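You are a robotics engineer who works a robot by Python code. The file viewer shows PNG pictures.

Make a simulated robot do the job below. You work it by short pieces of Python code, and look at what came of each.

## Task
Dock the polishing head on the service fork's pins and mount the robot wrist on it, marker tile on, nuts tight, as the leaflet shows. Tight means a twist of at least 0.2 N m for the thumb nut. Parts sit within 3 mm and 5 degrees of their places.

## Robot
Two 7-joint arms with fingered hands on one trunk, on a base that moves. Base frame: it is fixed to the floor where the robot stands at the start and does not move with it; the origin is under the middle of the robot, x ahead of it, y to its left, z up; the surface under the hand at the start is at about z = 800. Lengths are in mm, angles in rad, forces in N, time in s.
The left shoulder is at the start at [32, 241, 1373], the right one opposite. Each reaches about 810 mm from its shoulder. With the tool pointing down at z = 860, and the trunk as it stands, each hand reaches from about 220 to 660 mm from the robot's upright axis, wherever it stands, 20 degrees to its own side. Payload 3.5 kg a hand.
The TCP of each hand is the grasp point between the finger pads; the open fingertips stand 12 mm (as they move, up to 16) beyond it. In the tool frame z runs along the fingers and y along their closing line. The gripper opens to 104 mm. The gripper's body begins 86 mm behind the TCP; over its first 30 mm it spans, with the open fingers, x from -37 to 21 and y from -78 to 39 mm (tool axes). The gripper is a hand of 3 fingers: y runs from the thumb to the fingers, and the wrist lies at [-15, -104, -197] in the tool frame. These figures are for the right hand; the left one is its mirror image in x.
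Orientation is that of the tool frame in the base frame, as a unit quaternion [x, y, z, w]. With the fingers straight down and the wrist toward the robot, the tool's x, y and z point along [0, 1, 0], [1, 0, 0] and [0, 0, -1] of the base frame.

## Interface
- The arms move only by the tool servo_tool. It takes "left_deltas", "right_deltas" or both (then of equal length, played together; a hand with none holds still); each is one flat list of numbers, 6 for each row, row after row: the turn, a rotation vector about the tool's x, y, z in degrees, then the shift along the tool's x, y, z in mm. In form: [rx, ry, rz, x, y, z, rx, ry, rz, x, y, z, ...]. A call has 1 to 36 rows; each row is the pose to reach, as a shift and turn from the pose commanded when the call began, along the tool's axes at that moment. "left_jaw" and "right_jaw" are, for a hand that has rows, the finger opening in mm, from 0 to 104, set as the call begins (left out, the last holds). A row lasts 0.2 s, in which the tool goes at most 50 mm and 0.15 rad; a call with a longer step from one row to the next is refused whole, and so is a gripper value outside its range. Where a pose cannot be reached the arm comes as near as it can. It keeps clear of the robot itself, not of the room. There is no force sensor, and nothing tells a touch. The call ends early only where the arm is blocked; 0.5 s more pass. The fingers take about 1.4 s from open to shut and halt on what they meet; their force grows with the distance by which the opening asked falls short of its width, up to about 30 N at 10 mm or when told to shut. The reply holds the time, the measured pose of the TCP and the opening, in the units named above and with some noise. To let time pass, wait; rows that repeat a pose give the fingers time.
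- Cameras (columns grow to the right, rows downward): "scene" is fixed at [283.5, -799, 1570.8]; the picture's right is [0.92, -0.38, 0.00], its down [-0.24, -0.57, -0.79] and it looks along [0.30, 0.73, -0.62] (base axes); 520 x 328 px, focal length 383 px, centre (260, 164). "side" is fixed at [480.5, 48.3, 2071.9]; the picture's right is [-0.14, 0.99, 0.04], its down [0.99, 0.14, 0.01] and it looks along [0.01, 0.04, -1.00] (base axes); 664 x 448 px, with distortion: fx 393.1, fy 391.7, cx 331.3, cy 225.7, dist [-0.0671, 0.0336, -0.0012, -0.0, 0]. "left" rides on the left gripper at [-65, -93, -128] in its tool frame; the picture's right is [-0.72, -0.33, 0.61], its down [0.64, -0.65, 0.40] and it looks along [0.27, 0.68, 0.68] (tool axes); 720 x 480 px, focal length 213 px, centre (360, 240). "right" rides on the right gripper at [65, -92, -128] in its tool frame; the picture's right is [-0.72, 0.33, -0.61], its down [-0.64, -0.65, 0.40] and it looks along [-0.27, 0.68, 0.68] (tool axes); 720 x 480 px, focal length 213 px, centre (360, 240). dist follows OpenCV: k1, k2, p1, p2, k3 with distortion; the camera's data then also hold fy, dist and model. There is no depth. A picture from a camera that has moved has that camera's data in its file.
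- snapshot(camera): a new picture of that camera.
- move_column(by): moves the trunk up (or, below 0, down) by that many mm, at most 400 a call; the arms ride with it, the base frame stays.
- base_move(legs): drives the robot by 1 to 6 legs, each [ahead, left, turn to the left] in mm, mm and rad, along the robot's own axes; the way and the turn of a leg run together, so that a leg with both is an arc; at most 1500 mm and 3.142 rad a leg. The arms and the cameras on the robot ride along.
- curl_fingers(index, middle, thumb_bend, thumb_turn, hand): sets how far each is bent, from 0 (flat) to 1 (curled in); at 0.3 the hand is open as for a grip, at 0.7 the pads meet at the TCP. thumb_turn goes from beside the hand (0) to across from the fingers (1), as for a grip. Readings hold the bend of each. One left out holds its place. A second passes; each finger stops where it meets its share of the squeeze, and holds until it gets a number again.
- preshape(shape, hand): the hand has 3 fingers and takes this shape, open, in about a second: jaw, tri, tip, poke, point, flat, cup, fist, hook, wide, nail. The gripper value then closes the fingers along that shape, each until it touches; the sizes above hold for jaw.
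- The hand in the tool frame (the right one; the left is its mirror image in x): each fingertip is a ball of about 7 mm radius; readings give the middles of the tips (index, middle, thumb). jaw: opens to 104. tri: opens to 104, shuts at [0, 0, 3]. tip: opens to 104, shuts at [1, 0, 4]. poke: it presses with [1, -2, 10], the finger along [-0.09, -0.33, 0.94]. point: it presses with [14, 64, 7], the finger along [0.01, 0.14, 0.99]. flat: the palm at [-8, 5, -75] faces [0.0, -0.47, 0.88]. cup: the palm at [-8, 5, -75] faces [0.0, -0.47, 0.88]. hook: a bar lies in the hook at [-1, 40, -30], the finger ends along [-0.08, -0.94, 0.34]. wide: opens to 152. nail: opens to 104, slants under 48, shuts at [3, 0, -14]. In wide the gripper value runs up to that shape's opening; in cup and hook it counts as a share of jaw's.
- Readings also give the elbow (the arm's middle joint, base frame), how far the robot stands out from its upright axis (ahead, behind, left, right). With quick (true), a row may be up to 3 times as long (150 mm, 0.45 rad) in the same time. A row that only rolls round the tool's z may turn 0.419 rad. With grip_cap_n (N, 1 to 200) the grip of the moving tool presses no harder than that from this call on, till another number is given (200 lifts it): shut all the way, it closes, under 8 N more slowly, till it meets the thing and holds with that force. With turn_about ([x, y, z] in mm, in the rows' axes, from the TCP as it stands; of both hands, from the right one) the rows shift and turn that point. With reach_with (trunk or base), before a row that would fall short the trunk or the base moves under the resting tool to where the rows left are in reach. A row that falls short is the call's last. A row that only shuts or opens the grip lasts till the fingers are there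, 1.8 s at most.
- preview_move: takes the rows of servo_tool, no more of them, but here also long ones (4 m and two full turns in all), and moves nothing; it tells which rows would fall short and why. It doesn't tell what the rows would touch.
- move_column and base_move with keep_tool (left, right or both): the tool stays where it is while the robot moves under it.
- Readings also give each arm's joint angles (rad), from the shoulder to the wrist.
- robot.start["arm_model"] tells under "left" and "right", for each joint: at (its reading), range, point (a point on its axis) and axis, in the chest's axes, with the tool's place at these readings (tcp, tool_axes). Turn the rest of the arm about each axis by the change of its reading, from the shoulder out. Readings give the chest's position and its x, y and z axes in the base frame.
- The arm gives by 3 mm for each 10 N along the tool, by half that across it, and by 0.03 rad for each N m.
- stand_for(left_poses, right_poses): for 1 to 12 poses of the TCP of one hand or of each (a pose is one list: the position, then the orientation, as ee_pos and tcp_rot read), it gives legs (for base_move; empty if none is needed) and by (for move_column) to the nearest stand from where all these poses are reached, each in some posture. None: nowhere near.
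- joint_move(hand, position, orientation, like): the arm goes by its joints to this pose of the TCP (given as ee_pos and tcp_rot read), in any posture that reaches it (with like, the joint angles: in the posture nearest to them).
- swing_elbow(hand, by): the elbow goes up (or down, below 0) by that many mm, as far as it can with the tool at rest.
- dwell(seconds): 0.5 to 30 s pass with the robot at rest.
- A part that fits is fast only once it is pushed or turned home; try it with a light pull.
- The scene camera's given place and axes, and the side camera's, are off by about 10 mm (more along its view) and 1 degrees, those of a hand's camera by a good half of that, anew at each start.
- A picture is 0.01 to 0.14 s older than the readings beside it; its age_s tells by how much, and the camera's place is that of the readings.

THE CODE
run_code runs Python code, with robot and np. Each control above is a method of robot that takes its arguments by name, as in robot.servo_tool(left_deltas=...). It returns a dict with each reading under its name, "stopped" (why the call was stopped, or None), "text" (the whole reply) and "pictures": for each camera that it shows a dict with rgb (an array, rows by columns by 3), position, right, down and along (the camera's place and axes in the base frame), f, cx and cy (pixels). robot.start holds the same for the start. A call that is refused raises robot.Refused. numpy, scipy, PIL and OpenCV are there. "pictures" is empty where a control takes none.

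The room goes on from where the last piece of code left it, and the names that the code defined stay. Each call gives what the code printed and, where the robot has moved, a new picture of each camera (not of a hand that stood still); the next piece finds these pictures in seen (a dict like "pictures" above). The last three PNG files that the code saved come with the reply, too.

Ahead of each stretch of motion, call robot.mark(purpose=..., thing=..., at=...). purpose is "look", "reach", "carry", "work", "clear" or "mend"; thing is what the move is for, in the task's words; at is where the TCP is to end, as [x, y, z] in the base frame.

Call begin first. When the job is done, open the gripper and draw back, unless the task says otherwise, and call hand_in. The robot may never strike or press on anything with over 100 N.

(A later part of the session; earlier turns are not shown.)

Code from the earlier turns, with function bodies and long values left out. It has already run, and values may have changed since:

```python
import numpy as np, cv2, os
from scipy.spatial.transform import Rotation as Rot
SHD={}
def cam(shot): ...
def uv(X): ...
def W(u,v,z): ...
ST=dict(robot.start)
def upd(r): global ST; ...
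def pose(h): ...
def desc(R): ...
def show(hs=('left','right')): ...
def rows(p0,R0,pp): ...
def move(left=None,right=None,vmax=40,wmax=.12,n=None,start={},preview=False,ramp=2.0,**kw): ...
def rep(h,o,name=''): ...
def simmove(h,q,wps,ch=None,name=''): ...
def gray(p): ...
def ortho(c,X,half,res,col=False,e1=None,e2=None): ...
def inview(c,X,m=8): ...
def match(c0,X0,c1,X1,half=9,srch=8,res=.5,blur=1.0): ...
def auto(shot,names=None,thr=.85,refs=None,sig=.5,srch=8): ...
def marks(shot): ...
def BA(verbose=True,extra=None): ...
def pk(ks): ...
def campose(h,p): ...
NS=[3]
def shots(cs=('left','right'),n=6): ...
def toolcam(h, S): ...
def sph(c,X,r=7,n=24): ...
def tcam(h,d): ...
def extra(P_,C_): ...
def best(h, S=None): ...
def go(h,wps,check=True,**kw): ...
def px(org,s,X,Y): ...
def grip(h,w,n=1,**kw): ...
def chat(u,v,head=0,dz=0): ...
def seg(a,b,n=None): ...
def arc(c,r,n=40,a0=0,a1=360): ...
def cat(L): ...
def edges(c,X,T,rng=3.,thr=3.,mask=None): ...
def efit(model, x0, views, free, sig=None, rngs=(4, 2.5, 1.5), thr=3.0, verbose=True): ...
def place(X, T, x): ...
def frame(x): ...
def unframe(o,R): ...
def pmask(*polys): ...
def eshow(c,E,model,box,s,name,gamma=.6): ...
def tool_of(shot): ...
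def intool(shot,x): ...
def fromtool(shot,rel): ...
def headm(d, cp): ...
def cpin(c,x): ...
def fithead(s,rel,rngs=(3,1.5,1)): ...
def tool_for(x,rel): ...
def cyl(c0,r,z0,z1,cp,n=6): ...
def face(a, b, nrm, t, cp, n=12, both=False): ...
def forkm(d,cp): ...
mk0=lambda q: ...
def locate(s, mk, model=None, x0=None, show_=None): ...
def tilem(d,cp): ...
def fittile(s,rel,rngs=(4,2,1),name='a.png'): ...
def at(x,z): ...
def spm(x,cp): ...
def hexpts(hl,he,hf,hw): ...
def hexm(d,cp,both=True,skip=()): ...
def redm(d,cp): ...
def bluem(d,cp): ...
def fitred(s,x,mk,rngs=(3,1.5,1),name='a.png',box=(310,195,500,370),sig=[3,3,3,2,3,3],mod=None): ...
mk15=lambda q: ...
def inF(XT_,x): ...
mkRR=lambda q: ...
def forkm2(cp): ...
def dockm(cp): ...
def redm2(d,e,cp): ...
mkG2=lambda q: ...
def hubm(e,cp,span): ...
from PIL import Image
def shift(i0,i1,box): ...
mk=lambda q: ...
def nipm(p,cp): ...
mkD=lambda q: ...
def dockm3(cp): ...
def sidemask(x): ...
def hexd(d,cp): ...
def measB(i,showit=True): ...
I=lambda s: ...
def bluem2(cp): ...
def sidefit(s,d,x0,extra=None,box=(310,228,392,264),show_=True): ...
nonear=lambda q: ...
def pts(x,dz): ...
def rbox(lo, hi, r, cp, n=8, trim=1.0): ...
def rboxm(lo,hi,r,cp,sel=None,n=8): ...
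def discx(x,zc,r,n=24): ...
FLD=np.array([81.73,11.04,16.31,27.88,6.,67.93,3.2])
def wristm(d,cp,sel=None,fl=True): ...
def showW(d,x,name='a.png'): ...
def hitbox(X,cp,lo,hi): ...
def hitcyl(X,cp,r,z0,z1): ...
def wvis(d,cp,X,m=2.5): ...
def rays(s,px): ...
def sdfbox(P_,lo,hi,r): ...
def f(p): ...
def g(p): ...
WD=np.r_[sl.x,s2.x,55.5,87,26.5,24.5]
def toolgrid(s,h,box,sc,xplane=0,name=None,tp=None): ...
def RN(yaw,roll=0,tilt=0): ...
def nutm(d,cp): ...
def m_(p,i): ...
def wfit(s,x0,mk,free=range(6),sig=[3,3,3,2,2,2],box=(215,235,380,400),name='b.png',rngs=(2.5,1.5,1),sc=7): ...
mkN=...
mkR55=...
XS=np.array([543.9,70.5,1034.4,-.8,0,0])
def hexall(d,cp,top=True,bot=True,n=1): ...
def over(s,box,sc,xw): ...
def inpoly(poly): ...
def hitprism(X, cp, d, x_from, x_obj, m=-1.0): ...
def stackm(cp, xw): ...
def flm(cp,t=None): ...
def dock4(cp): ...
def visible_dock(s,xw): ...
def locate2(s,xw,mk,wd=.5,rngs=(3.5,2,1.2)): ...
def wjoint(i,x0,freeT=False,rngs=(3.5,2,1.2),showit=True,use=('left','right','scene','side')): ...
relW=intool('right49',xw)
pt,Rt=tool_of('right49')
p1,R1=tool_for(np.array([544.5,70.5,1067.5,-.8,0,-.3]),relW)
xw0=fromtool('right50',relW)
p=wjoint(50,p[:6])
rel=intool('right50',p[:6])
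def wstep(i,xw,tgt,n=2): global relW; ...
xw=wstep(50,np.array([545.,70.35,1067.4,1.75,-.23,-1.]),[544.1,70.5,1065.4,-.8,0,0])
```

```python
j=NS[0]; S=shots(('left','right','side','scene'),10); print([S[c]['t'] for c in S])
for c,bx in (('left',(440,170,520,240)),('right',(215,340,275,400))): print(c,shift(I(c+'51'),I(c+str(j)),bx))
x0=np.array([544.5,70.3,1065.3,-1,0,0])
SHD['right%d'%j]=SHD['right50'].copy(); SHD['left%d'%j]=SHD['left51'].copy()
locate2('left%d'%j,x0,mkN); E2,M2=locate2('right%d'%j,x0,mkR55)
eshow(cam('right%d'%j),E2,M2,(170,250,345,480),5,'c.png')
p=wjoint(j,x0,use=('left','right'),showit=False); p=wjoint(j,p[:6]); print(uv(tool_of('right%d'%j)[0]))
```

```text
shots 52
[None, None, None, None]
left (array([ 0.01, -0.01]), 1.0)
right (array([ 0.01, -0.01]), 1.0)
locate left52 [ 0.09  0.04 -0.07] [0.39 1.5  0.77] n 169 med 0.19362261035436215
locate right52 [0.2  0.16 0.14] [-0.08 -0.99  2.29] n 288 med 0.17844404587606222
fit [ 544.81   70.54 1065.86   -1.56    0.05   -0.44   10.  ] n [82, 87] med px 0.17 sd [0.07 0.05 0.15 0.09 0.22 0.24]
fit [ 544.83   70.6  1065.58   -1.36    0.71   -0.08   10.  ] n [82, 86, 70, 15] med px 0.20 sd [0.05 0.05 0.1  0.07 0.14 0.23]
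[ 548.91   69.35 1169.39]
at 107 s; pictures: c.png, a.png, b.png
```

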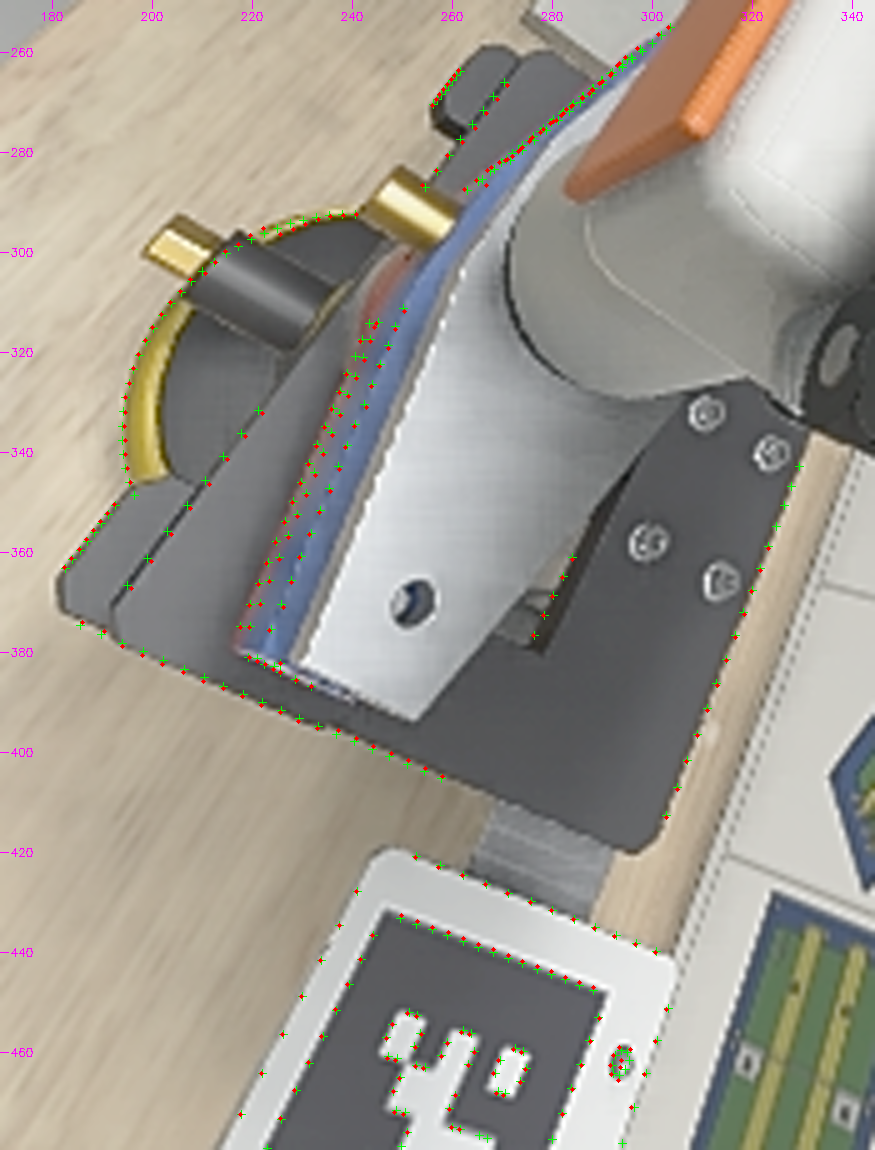

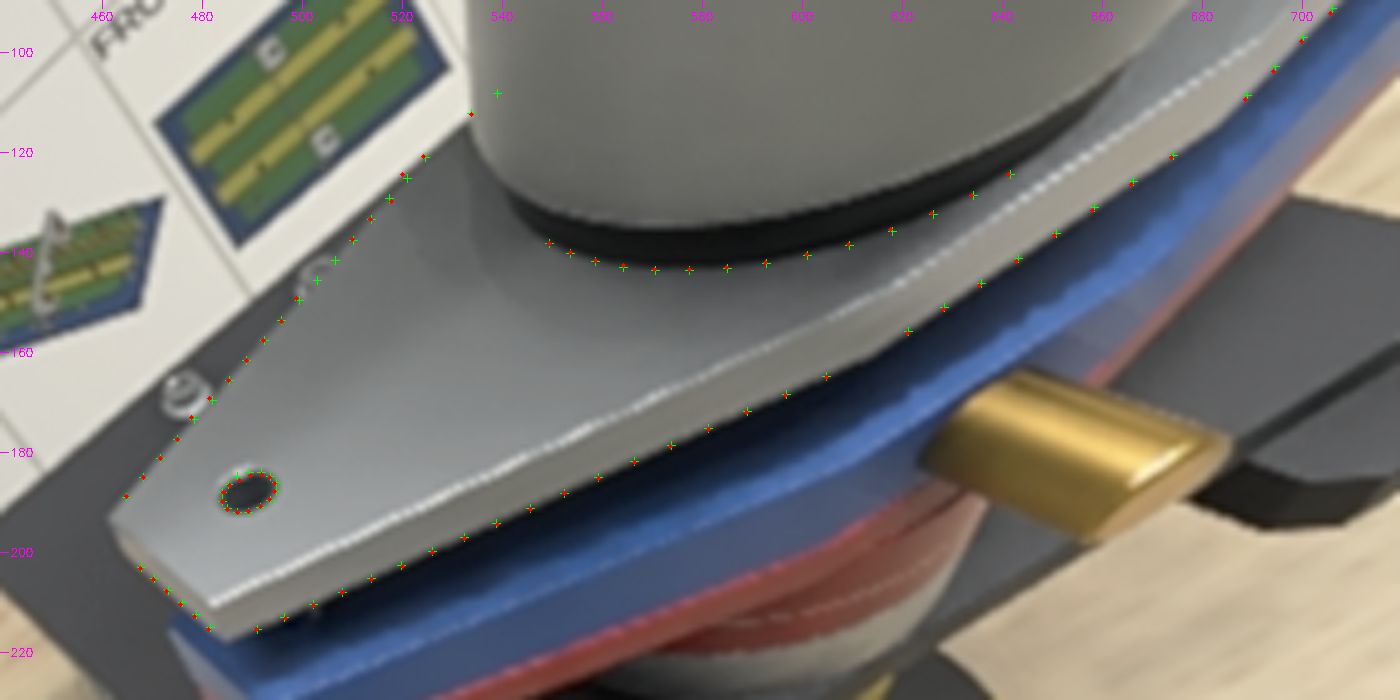

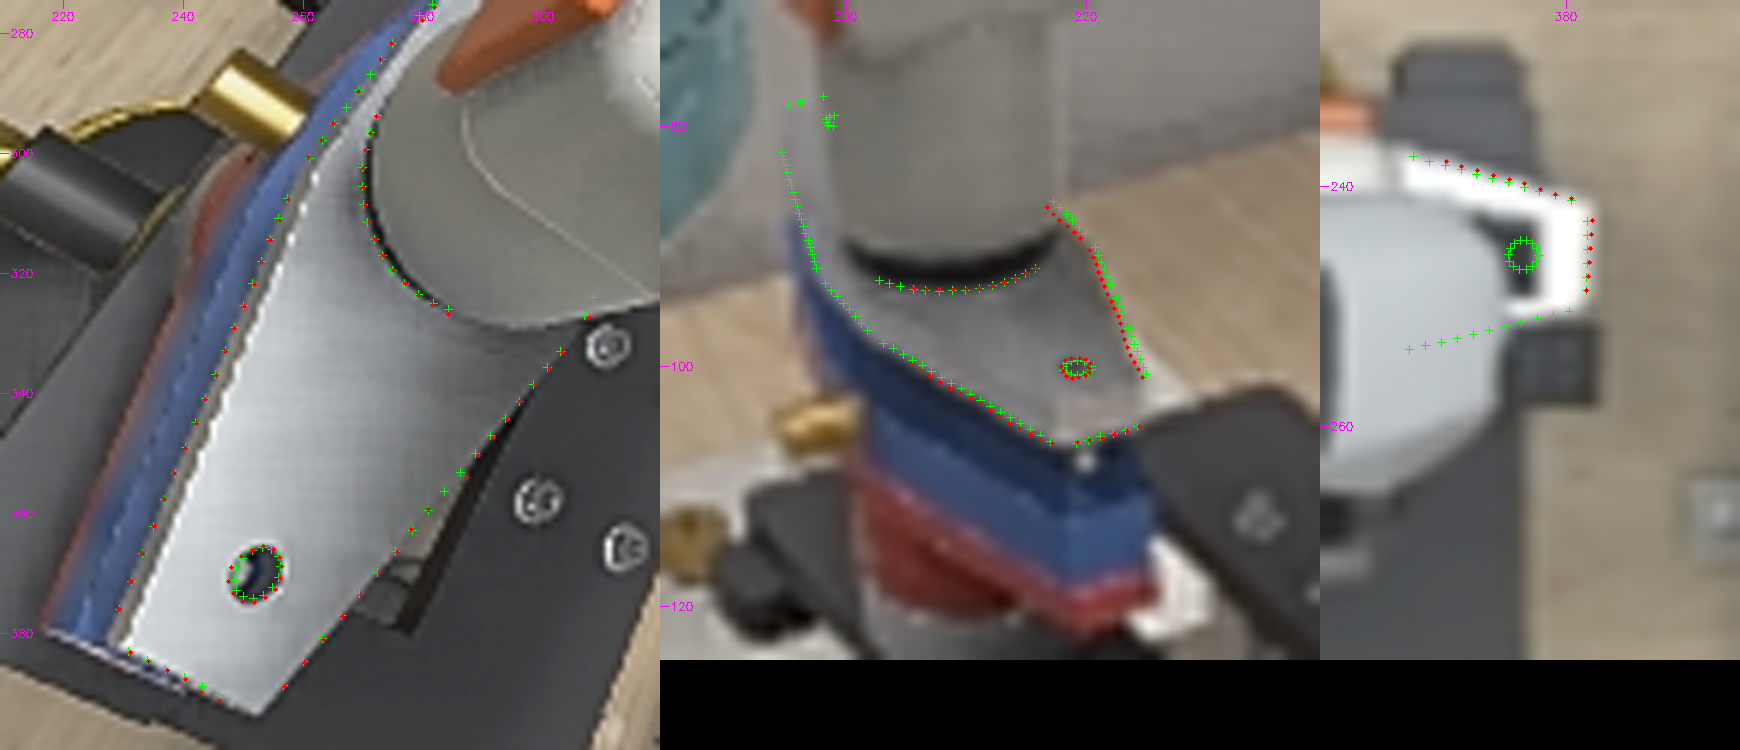

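```python
xw=np.array([544.8,70.55,1065.7,-1.48,.3,-.25]); relW=intool('right52',xw); pt,Rt=tool_of('right52')
pp=[tool_for(np.array([544.25,70.5,z,-.8,.1,-.25]),relW) for z in(1065.2,1063.5,1061,1058.7)]
r=upd(robot.servo_tool(right_deltas=rows(pt,Rt,pp))); show(['right']); print(ST['right_fingertips'])
def wmeas(i,x0):
    j=NS[0]; shots(('left','right','side','scene'),8); SHD['left%d'%j]=SHD['left%d'%i].copy(); SHD['right%d'%j]=SHD['right%d'%i].copy(); x0=np.array(x0,float)
    locate2('left%d'%j,x0,mkN,rngs=(4,2.5,2,1.2)); locate2('right%d'%j,x0,mkR55,rngs=(4,2.5,2,1.2)); x0=fromtool('right%d'%j,relW); print('if rigid',x0,'tool',uv(tool_of('right%d'%j)[0]))
    p=wjoint(j,x0,use=('left','right'),showit=False); p=wjoint(j,p[:6])
    rel=intool('right%d'%j,p[:6]); print(rel[0],Rot.from_matrix(rel[1]).as_euler('xyz',degrees=True)); return p[:6]
xw=wmeas(52,[544,70.5,1059,-.8,0,0])
```

```text
right uvz [ 546.03   69.08 1165.9 ] yaw,tilt,roll [87.84  0.23 -2.28] w 46.2 elbow [ 345.03 -220.06 1316.1 ] q [1.761, -0.225, -1.381, 0.747, 1.913, -1.246, -0.735]
t 108.3 base [45.5, -23.5, -0.001] chest [67.7, -23.9, 1275.7] [0.997, 0.0014, -0.078]
[[6.2, 34.3, 4.3], [-11.0, 34.0, 4.1], [1.5, -31.9, 2.3]]
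shots 53
locate left53 [ 0.15 -0.06 -0.05] [ 0.95  1.98 -0.16] n 173 med 0.21176618055426885
locate right53 [0.13 0.24 0.02] [-0.87 -1.71  1.8 ] n 257 med 0.1654780512970391
if rigid [ 542.07   70.74 1062.34   -0.72   -0.19   -0.37] tool [ 545.97   70.49 1166.04]
fit [ 541.08   70.33 1063.72   -2.63    0.19    0.17   10.  ] n [84, 85] med px 0.16 sd [0.07 0.06 0.15 0.1  0.24 0.23]
fit [ 540.97   70.3  1064.12   -2.93   -0.61   -0.12   10.  ] n [83, 81, 67, 10] med px 0.17 sd [0.06 0.06 0.11 0.07 0.16 0.22]
[  9.05  -0.54 101.64] [ 179.25   -2.13 -178.97]
at 108 s; pictures: scene, right, side, a.png, b.png
```

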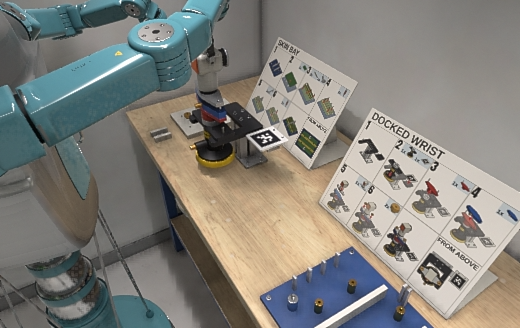

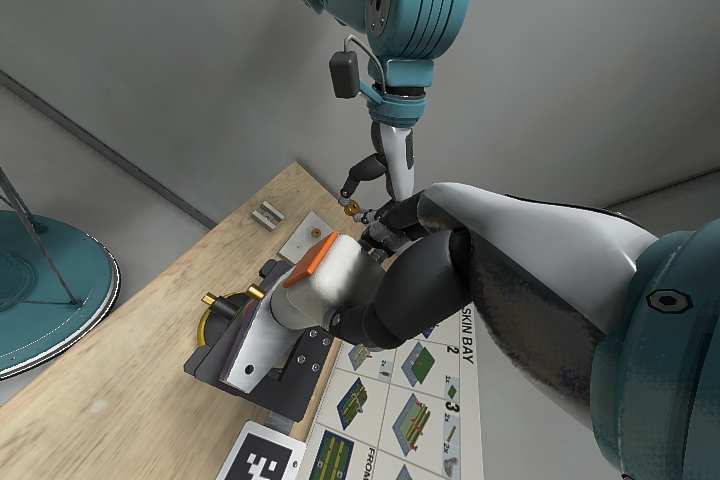

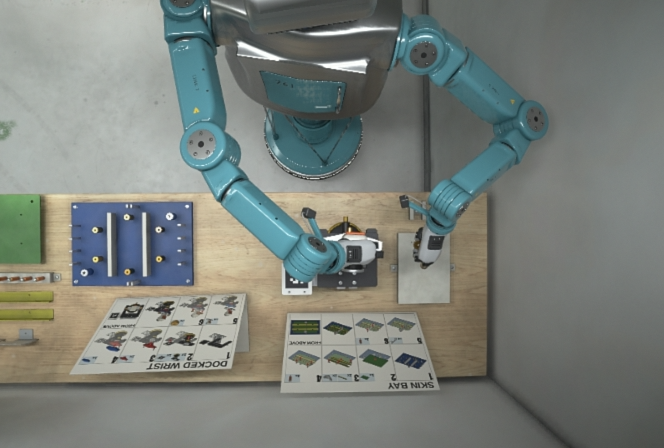

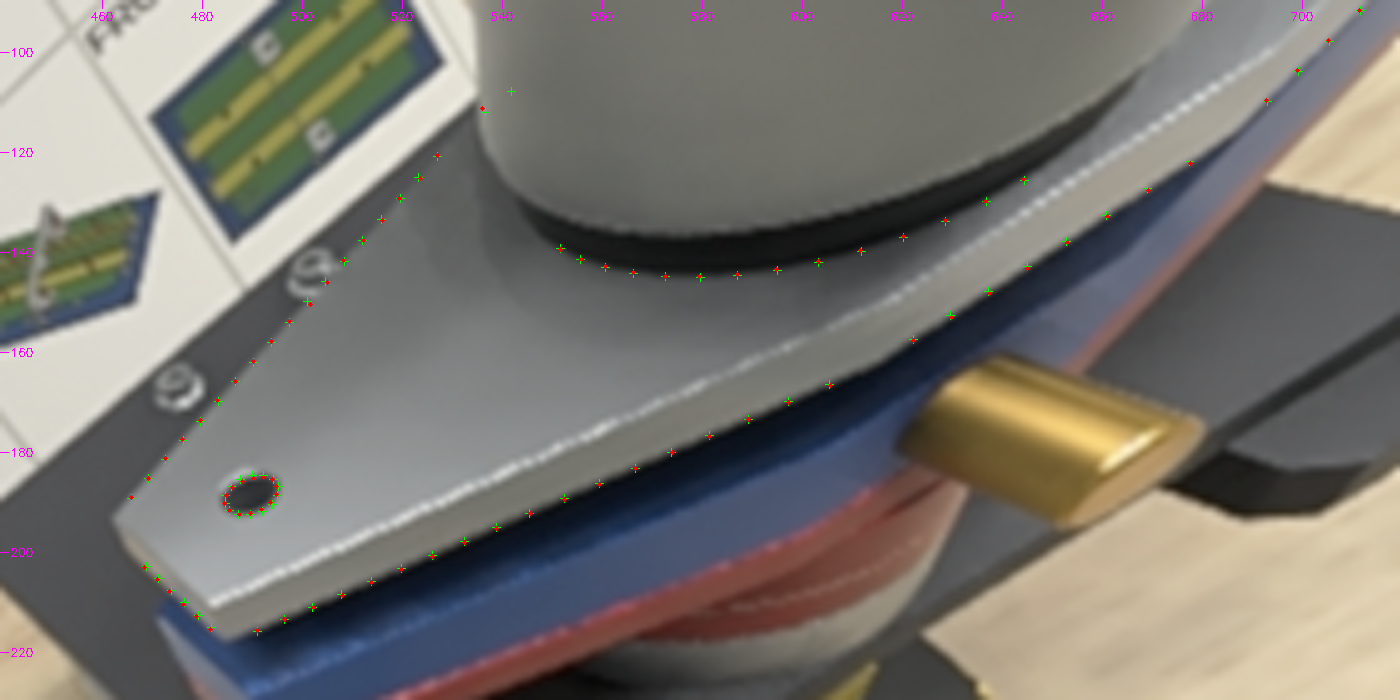

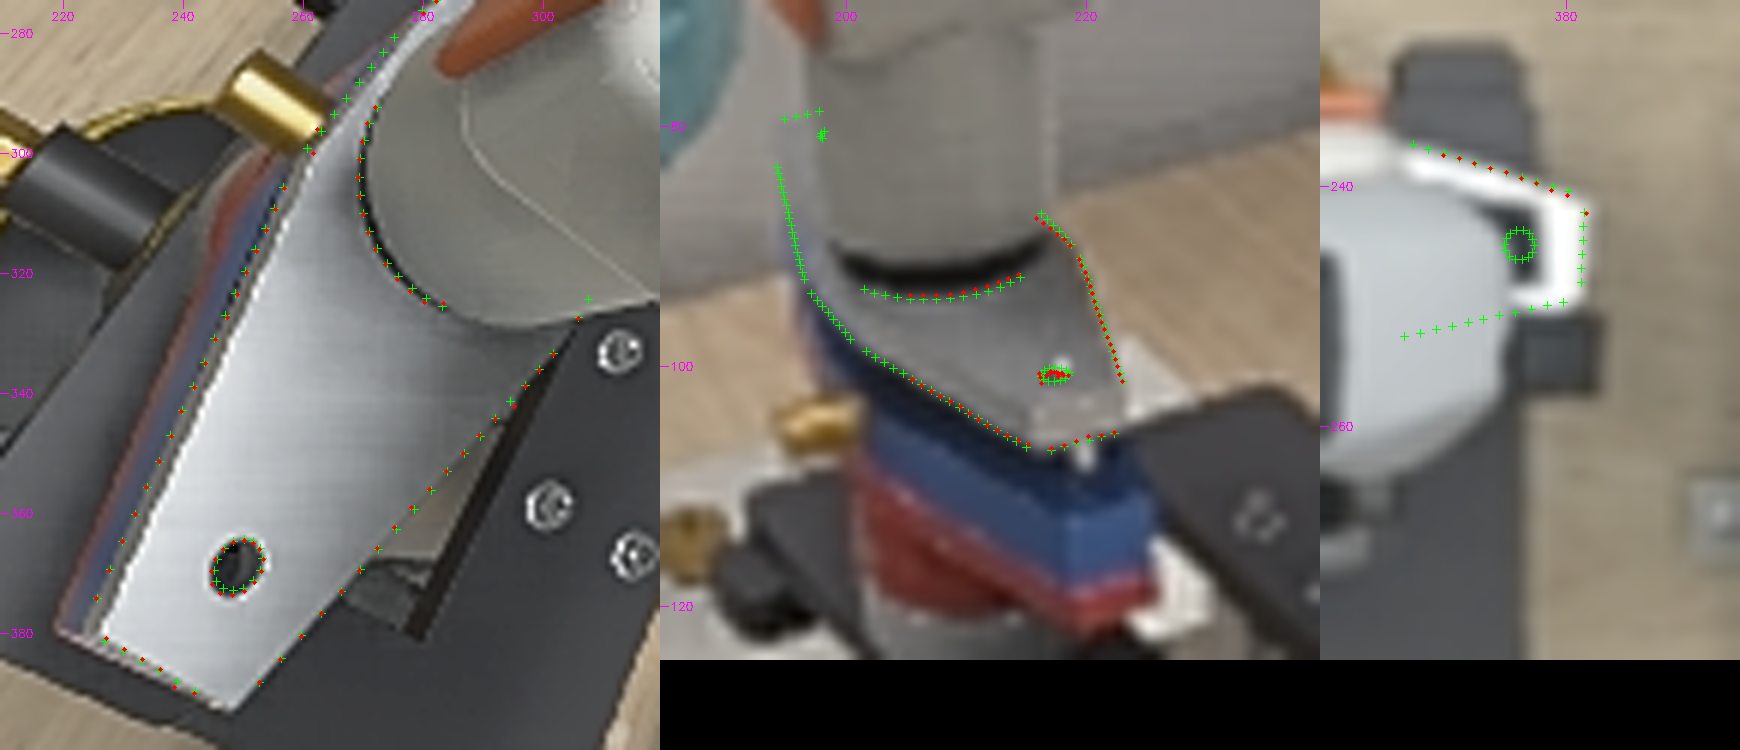

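```python
robot.mark(purpose='mend',thing='robot wrist',at=[float(x) for x in W(548,70.4,1164)])
relC=relW; xc=np.array([544.25,70.5,1058.7,-.8,.1,-.25])
def wcmd(steps):
    global xc
    pp=[tool_for(xc+np.array(s,float),relC) for s in steps]; r=upd(robot.servo_tool(right_deltas=rows(*tool_for(xc,relC),pp))); xc=xc+np.array(steps[-1],float); show(['right']); print(ST['right_fingertips'],'cmd',xc)
wcmd([[0,0,2,0,-.5,0],[.8,0,3,.3,-.8,0],[1.6,0,3,.6,-.8,0]])
relW=intool('right53',xw)
xw=wmeas(53,xw+[2,0,0,1,0,0])
```

```text
right uvz [ 547.03   69.75 1165.4 ] yaw,tilt,roll [88.4   1.14 -2.  ] w 46.2 elbow [ 347.36 -209.99 1315.3 ] q [1.782, -0.258, -1.417, 0.686, 1.958, -1.257, -0.768]
t 109.4 base [45.5, -23.5, -0.001] chest [69.0, -24.0, 1276.8] [0.997, 0.0013, -0.0779]
[[6.2, 34.3, 4.3], [-11.0, 34.0, 4.1], [1.5, -31.9, 2.3]] cmd [ 545.85   70.5  1061.7    -0.2    -0.7    -0.25]
shots 54
locate left54 [ 0.1  -0.13 -0.38] [2.3  3.16 0.27] n 164 med 0.22541959617661672
locate right54 [ 0.08  0.32 -0.06] [-0.77 -1.81  0.63] n 249 med 0.16997750171504955
if rigid [ 541.49   69.98 1064.15   -2.59   -1.51   -0.  ] tool [ 546.71   71.8  1166.05]
fit [ 541.     70.41 1062.     -2.7    -1.51    0.58   10.  ] n [83, 85] med px 0.17 sd [0.07 0.05 0.15 0.1  0.24 0.23]
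fit [ 540.86   70.42 1062.46   -2.89   -2.17    0.36   10.  ] n [82, 84, 67, 10] med px 0.14 sd [0.06 0.05 0.11 0.07 0.15 0.2 ]
[  9.76  -0.09 103.3 ] [ 178.56   -2.45 -178.67]
at 109 s; pictures: scene, side, a.png, b.png
```

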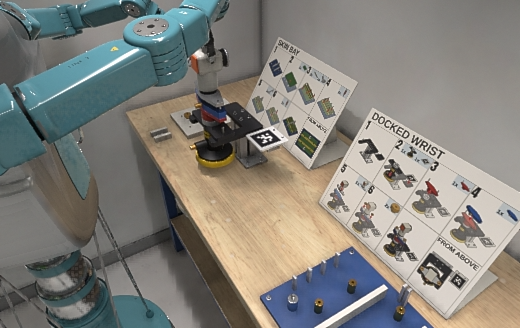

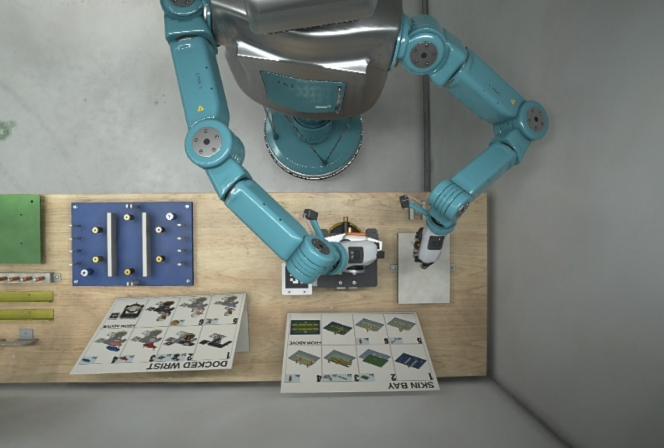

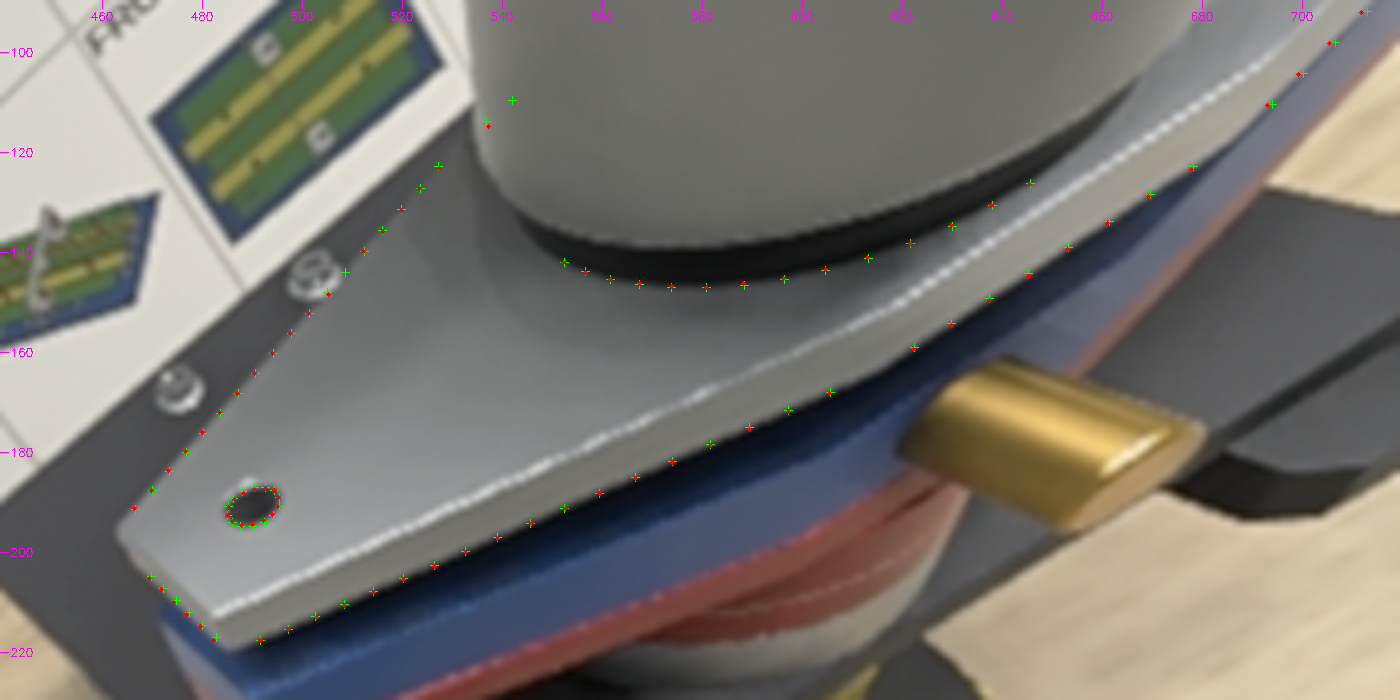

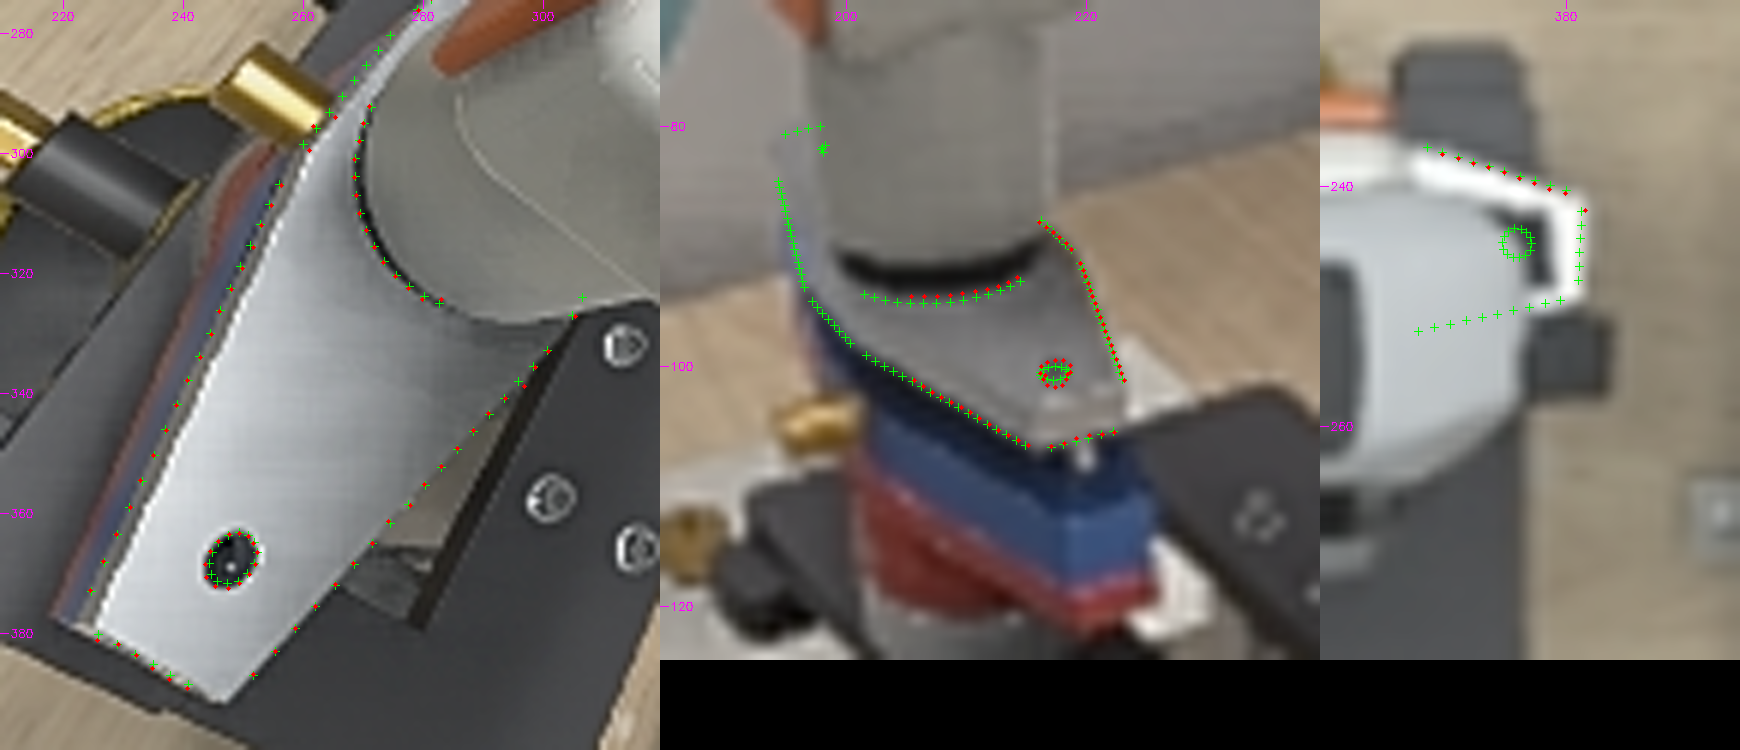

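```python
wcmd([[0,0,1.5,0,0,0],[1.3,0,1.6,1.0,0,0],[2.7,0,1.6,2.1,0,0]])
relW=intool('right54',xw)
xw=wmeas(54,xw+[2.5,0,1,2,0,0])
```

```text
right uvz [ 550.14   70.32 1166.8 ] yaw,tilt,roll [90.13  0.94 -1.89] w 46.2 elbow [ 339.99 -197.74 1316.3 ] q [1.78, -0.293, -1.4, 0.599, 1.97, -1.295, -0.845]
t 110.6 base [45.5, -23.5, -0.001] chest [69.1, -23.8, 1276.8] [0.997, 0.0013, -0.0779]
[[6.2, 34.3, 4.3], [-11.0, 34.0, 4.1], [2.2, -32.2, 2.9]] cmd [ 548.55   70.5  1063.3     1.9    -0.7    -0.25]
shots 55
locate left55 [ 0.08 -0.14 -0.47] [2.55 3.36 0.22] n 163 med 0.2347078176130558
locate right55 [-0.05  0.79 -0.58] [-4.16 -5.7   0.16] n 237 med 0.24875860964811514
if rigid [ 541.55   69.83 1062.62   -1.04   -2.08   -0.22] tool [ 546.43   71.21 1166.25]
fit [ 540.91   70.77 1062.62   -1.68   -0.56    2.46   10.  ] n [83, 65] med px 0.10 sd [0.07 0.06 0.16 0.11 0.25 0.22]
fit [ 540.62   70.93 1063.46   -1.93   -1.41    2.14   10.  ] n [83, 75, 66, 12] med px 0.14 sd [0.06 0.06 0.11 0.08 0.15 0.2 ]
[ 10.64   1.01 102.4 ] [ 179.11   -4.82 -177.77]
at 111 s; pictures: scene, right, side, a.png, b.png
```

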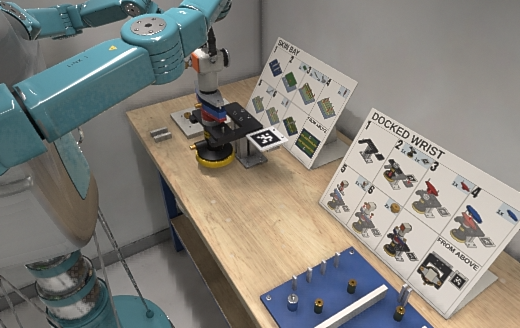

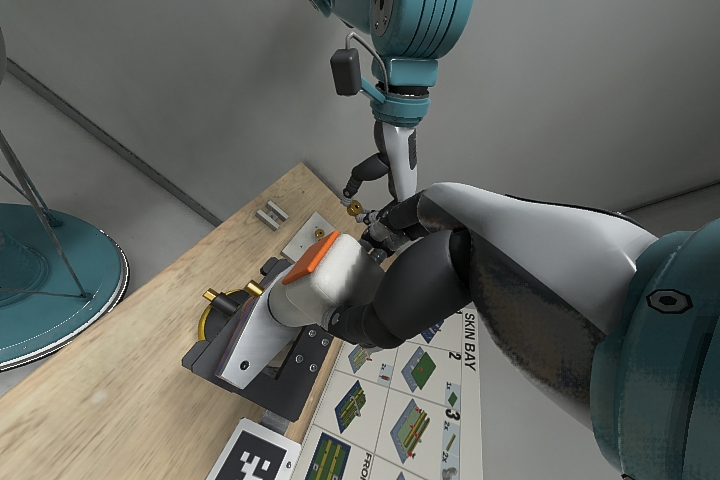

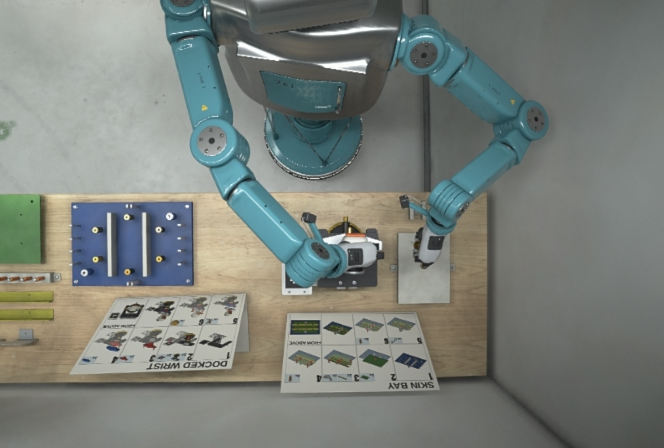

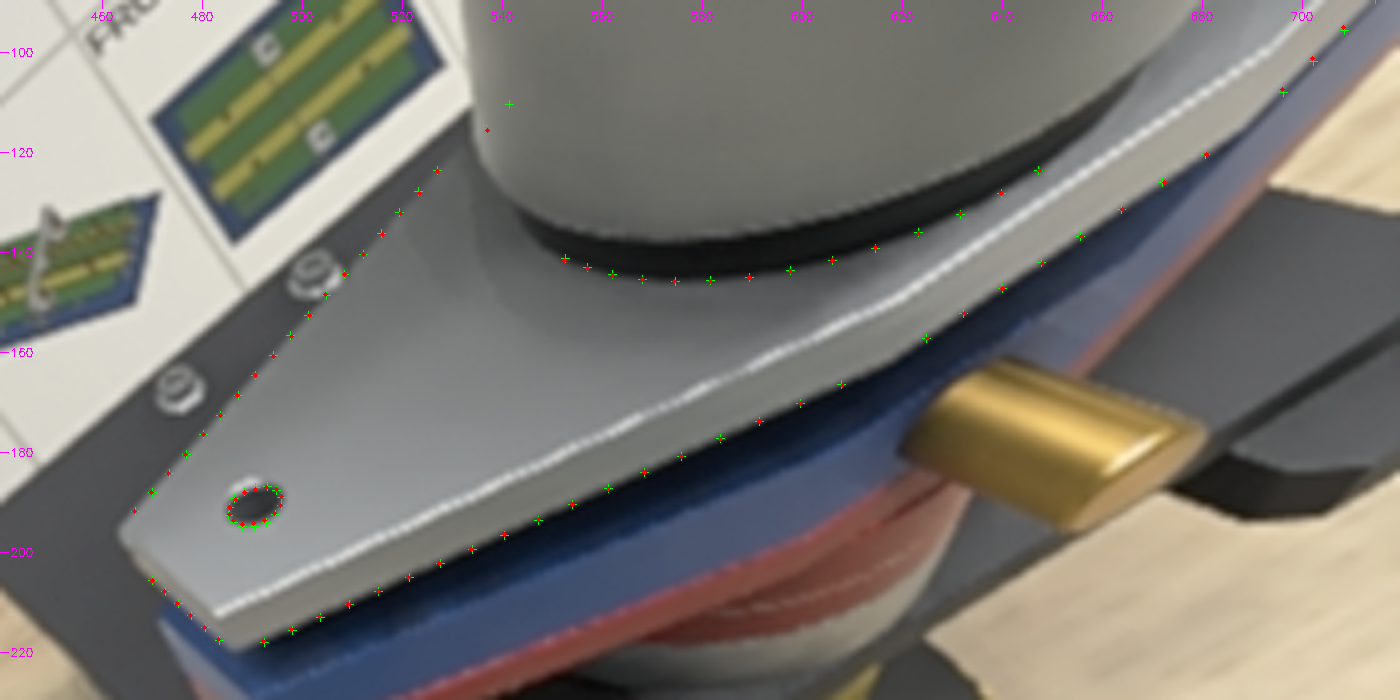

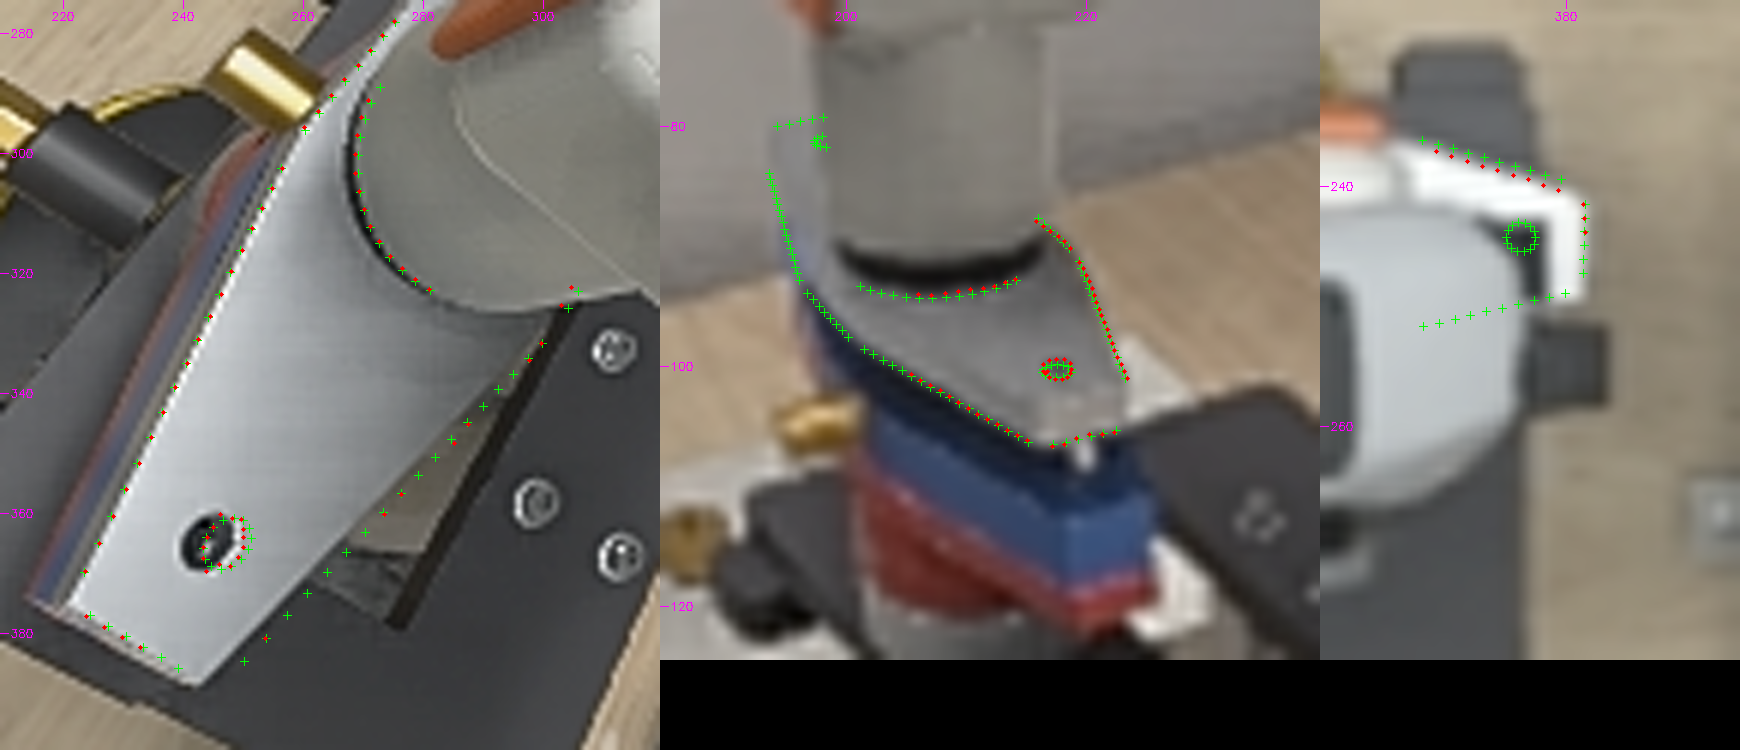

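```python
SHD['right55']=SHD['right54']*0+np.r_[np.radians([.1,.2,0]),-.8,-1.5,1.3]
E2,M2=locate2('right55',np.array([541,70.5,1062.5,-2.7,-1.5,2]),mkR55,rngs=(4,3,2,1.2))
eshow(cam('right55'),E2,M2,(170,250,345,480),5,'c.png')
SHD['left55']=SHD['left53'].copy(); locate2('left55',np.array([541,70.5,1062.5,-2.7,-1.5,2]),mkN)
p=wjoint(55,np.array([541,70.5,1062.8,-2.7,-1.5,2]),use=('left','right'),showit=False); p=wjoint(55,p[:6]); xw=p[:6]
rel=intool('right55',xw); print(rel[0],Rot.from_matrix(rel[1]).as_euler('xyz',degrees=True),uv(tool_of('right55')[0]),desc(tool_of('right55')[1]))
def holes(x,dz=-10): return np.array([uv(P_) for P_ in place(np.array([[0,-67.93,dz],[0,67.93,dz]]),np.zeros((2,3)),x)[0]])
print(holes(xw)); print(holes(XS,19.4))
```

```text
locate right55 [0.22 0.31 0.11] [ 0.54 -1.58  1.47] n 227 med 0.14626416962341196
locate left55 [ 0.05 -0.13 -0.5 ] [2.55 3.35 0.24] n 161 med 0.21590810808585423
fit [ 541.49   70.37 1061.95   -1.88   -1.12    1.91   10.  ] n [83, 82] med px 0.22 sd [0.08 0.07 0.17 0.12 0.27 0.24]
fit [ 541.35   70.35 1062.57   -2.22   -2.16    1.5    10.  ] n [83, 82, 68, 9] med px 0.19 sd [0.06 0.07 0.12 0.08 0.15 0.22]
[ 12.99   0.51 102.94] [ 178.33   -3.26 -177.59] [ 551.06   70.99 1165.86] [90.17  0.62 -1.82]
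[[ 538.5     2.14 1055.2 ]
 [ 543.68  137.8  1049.95]]
[[ 542.95    2.58 1053.8 ]
 [ 544.85  138.42 1053.8 ]]
at 111 s; pictures: c.png, a.png, b.png
```

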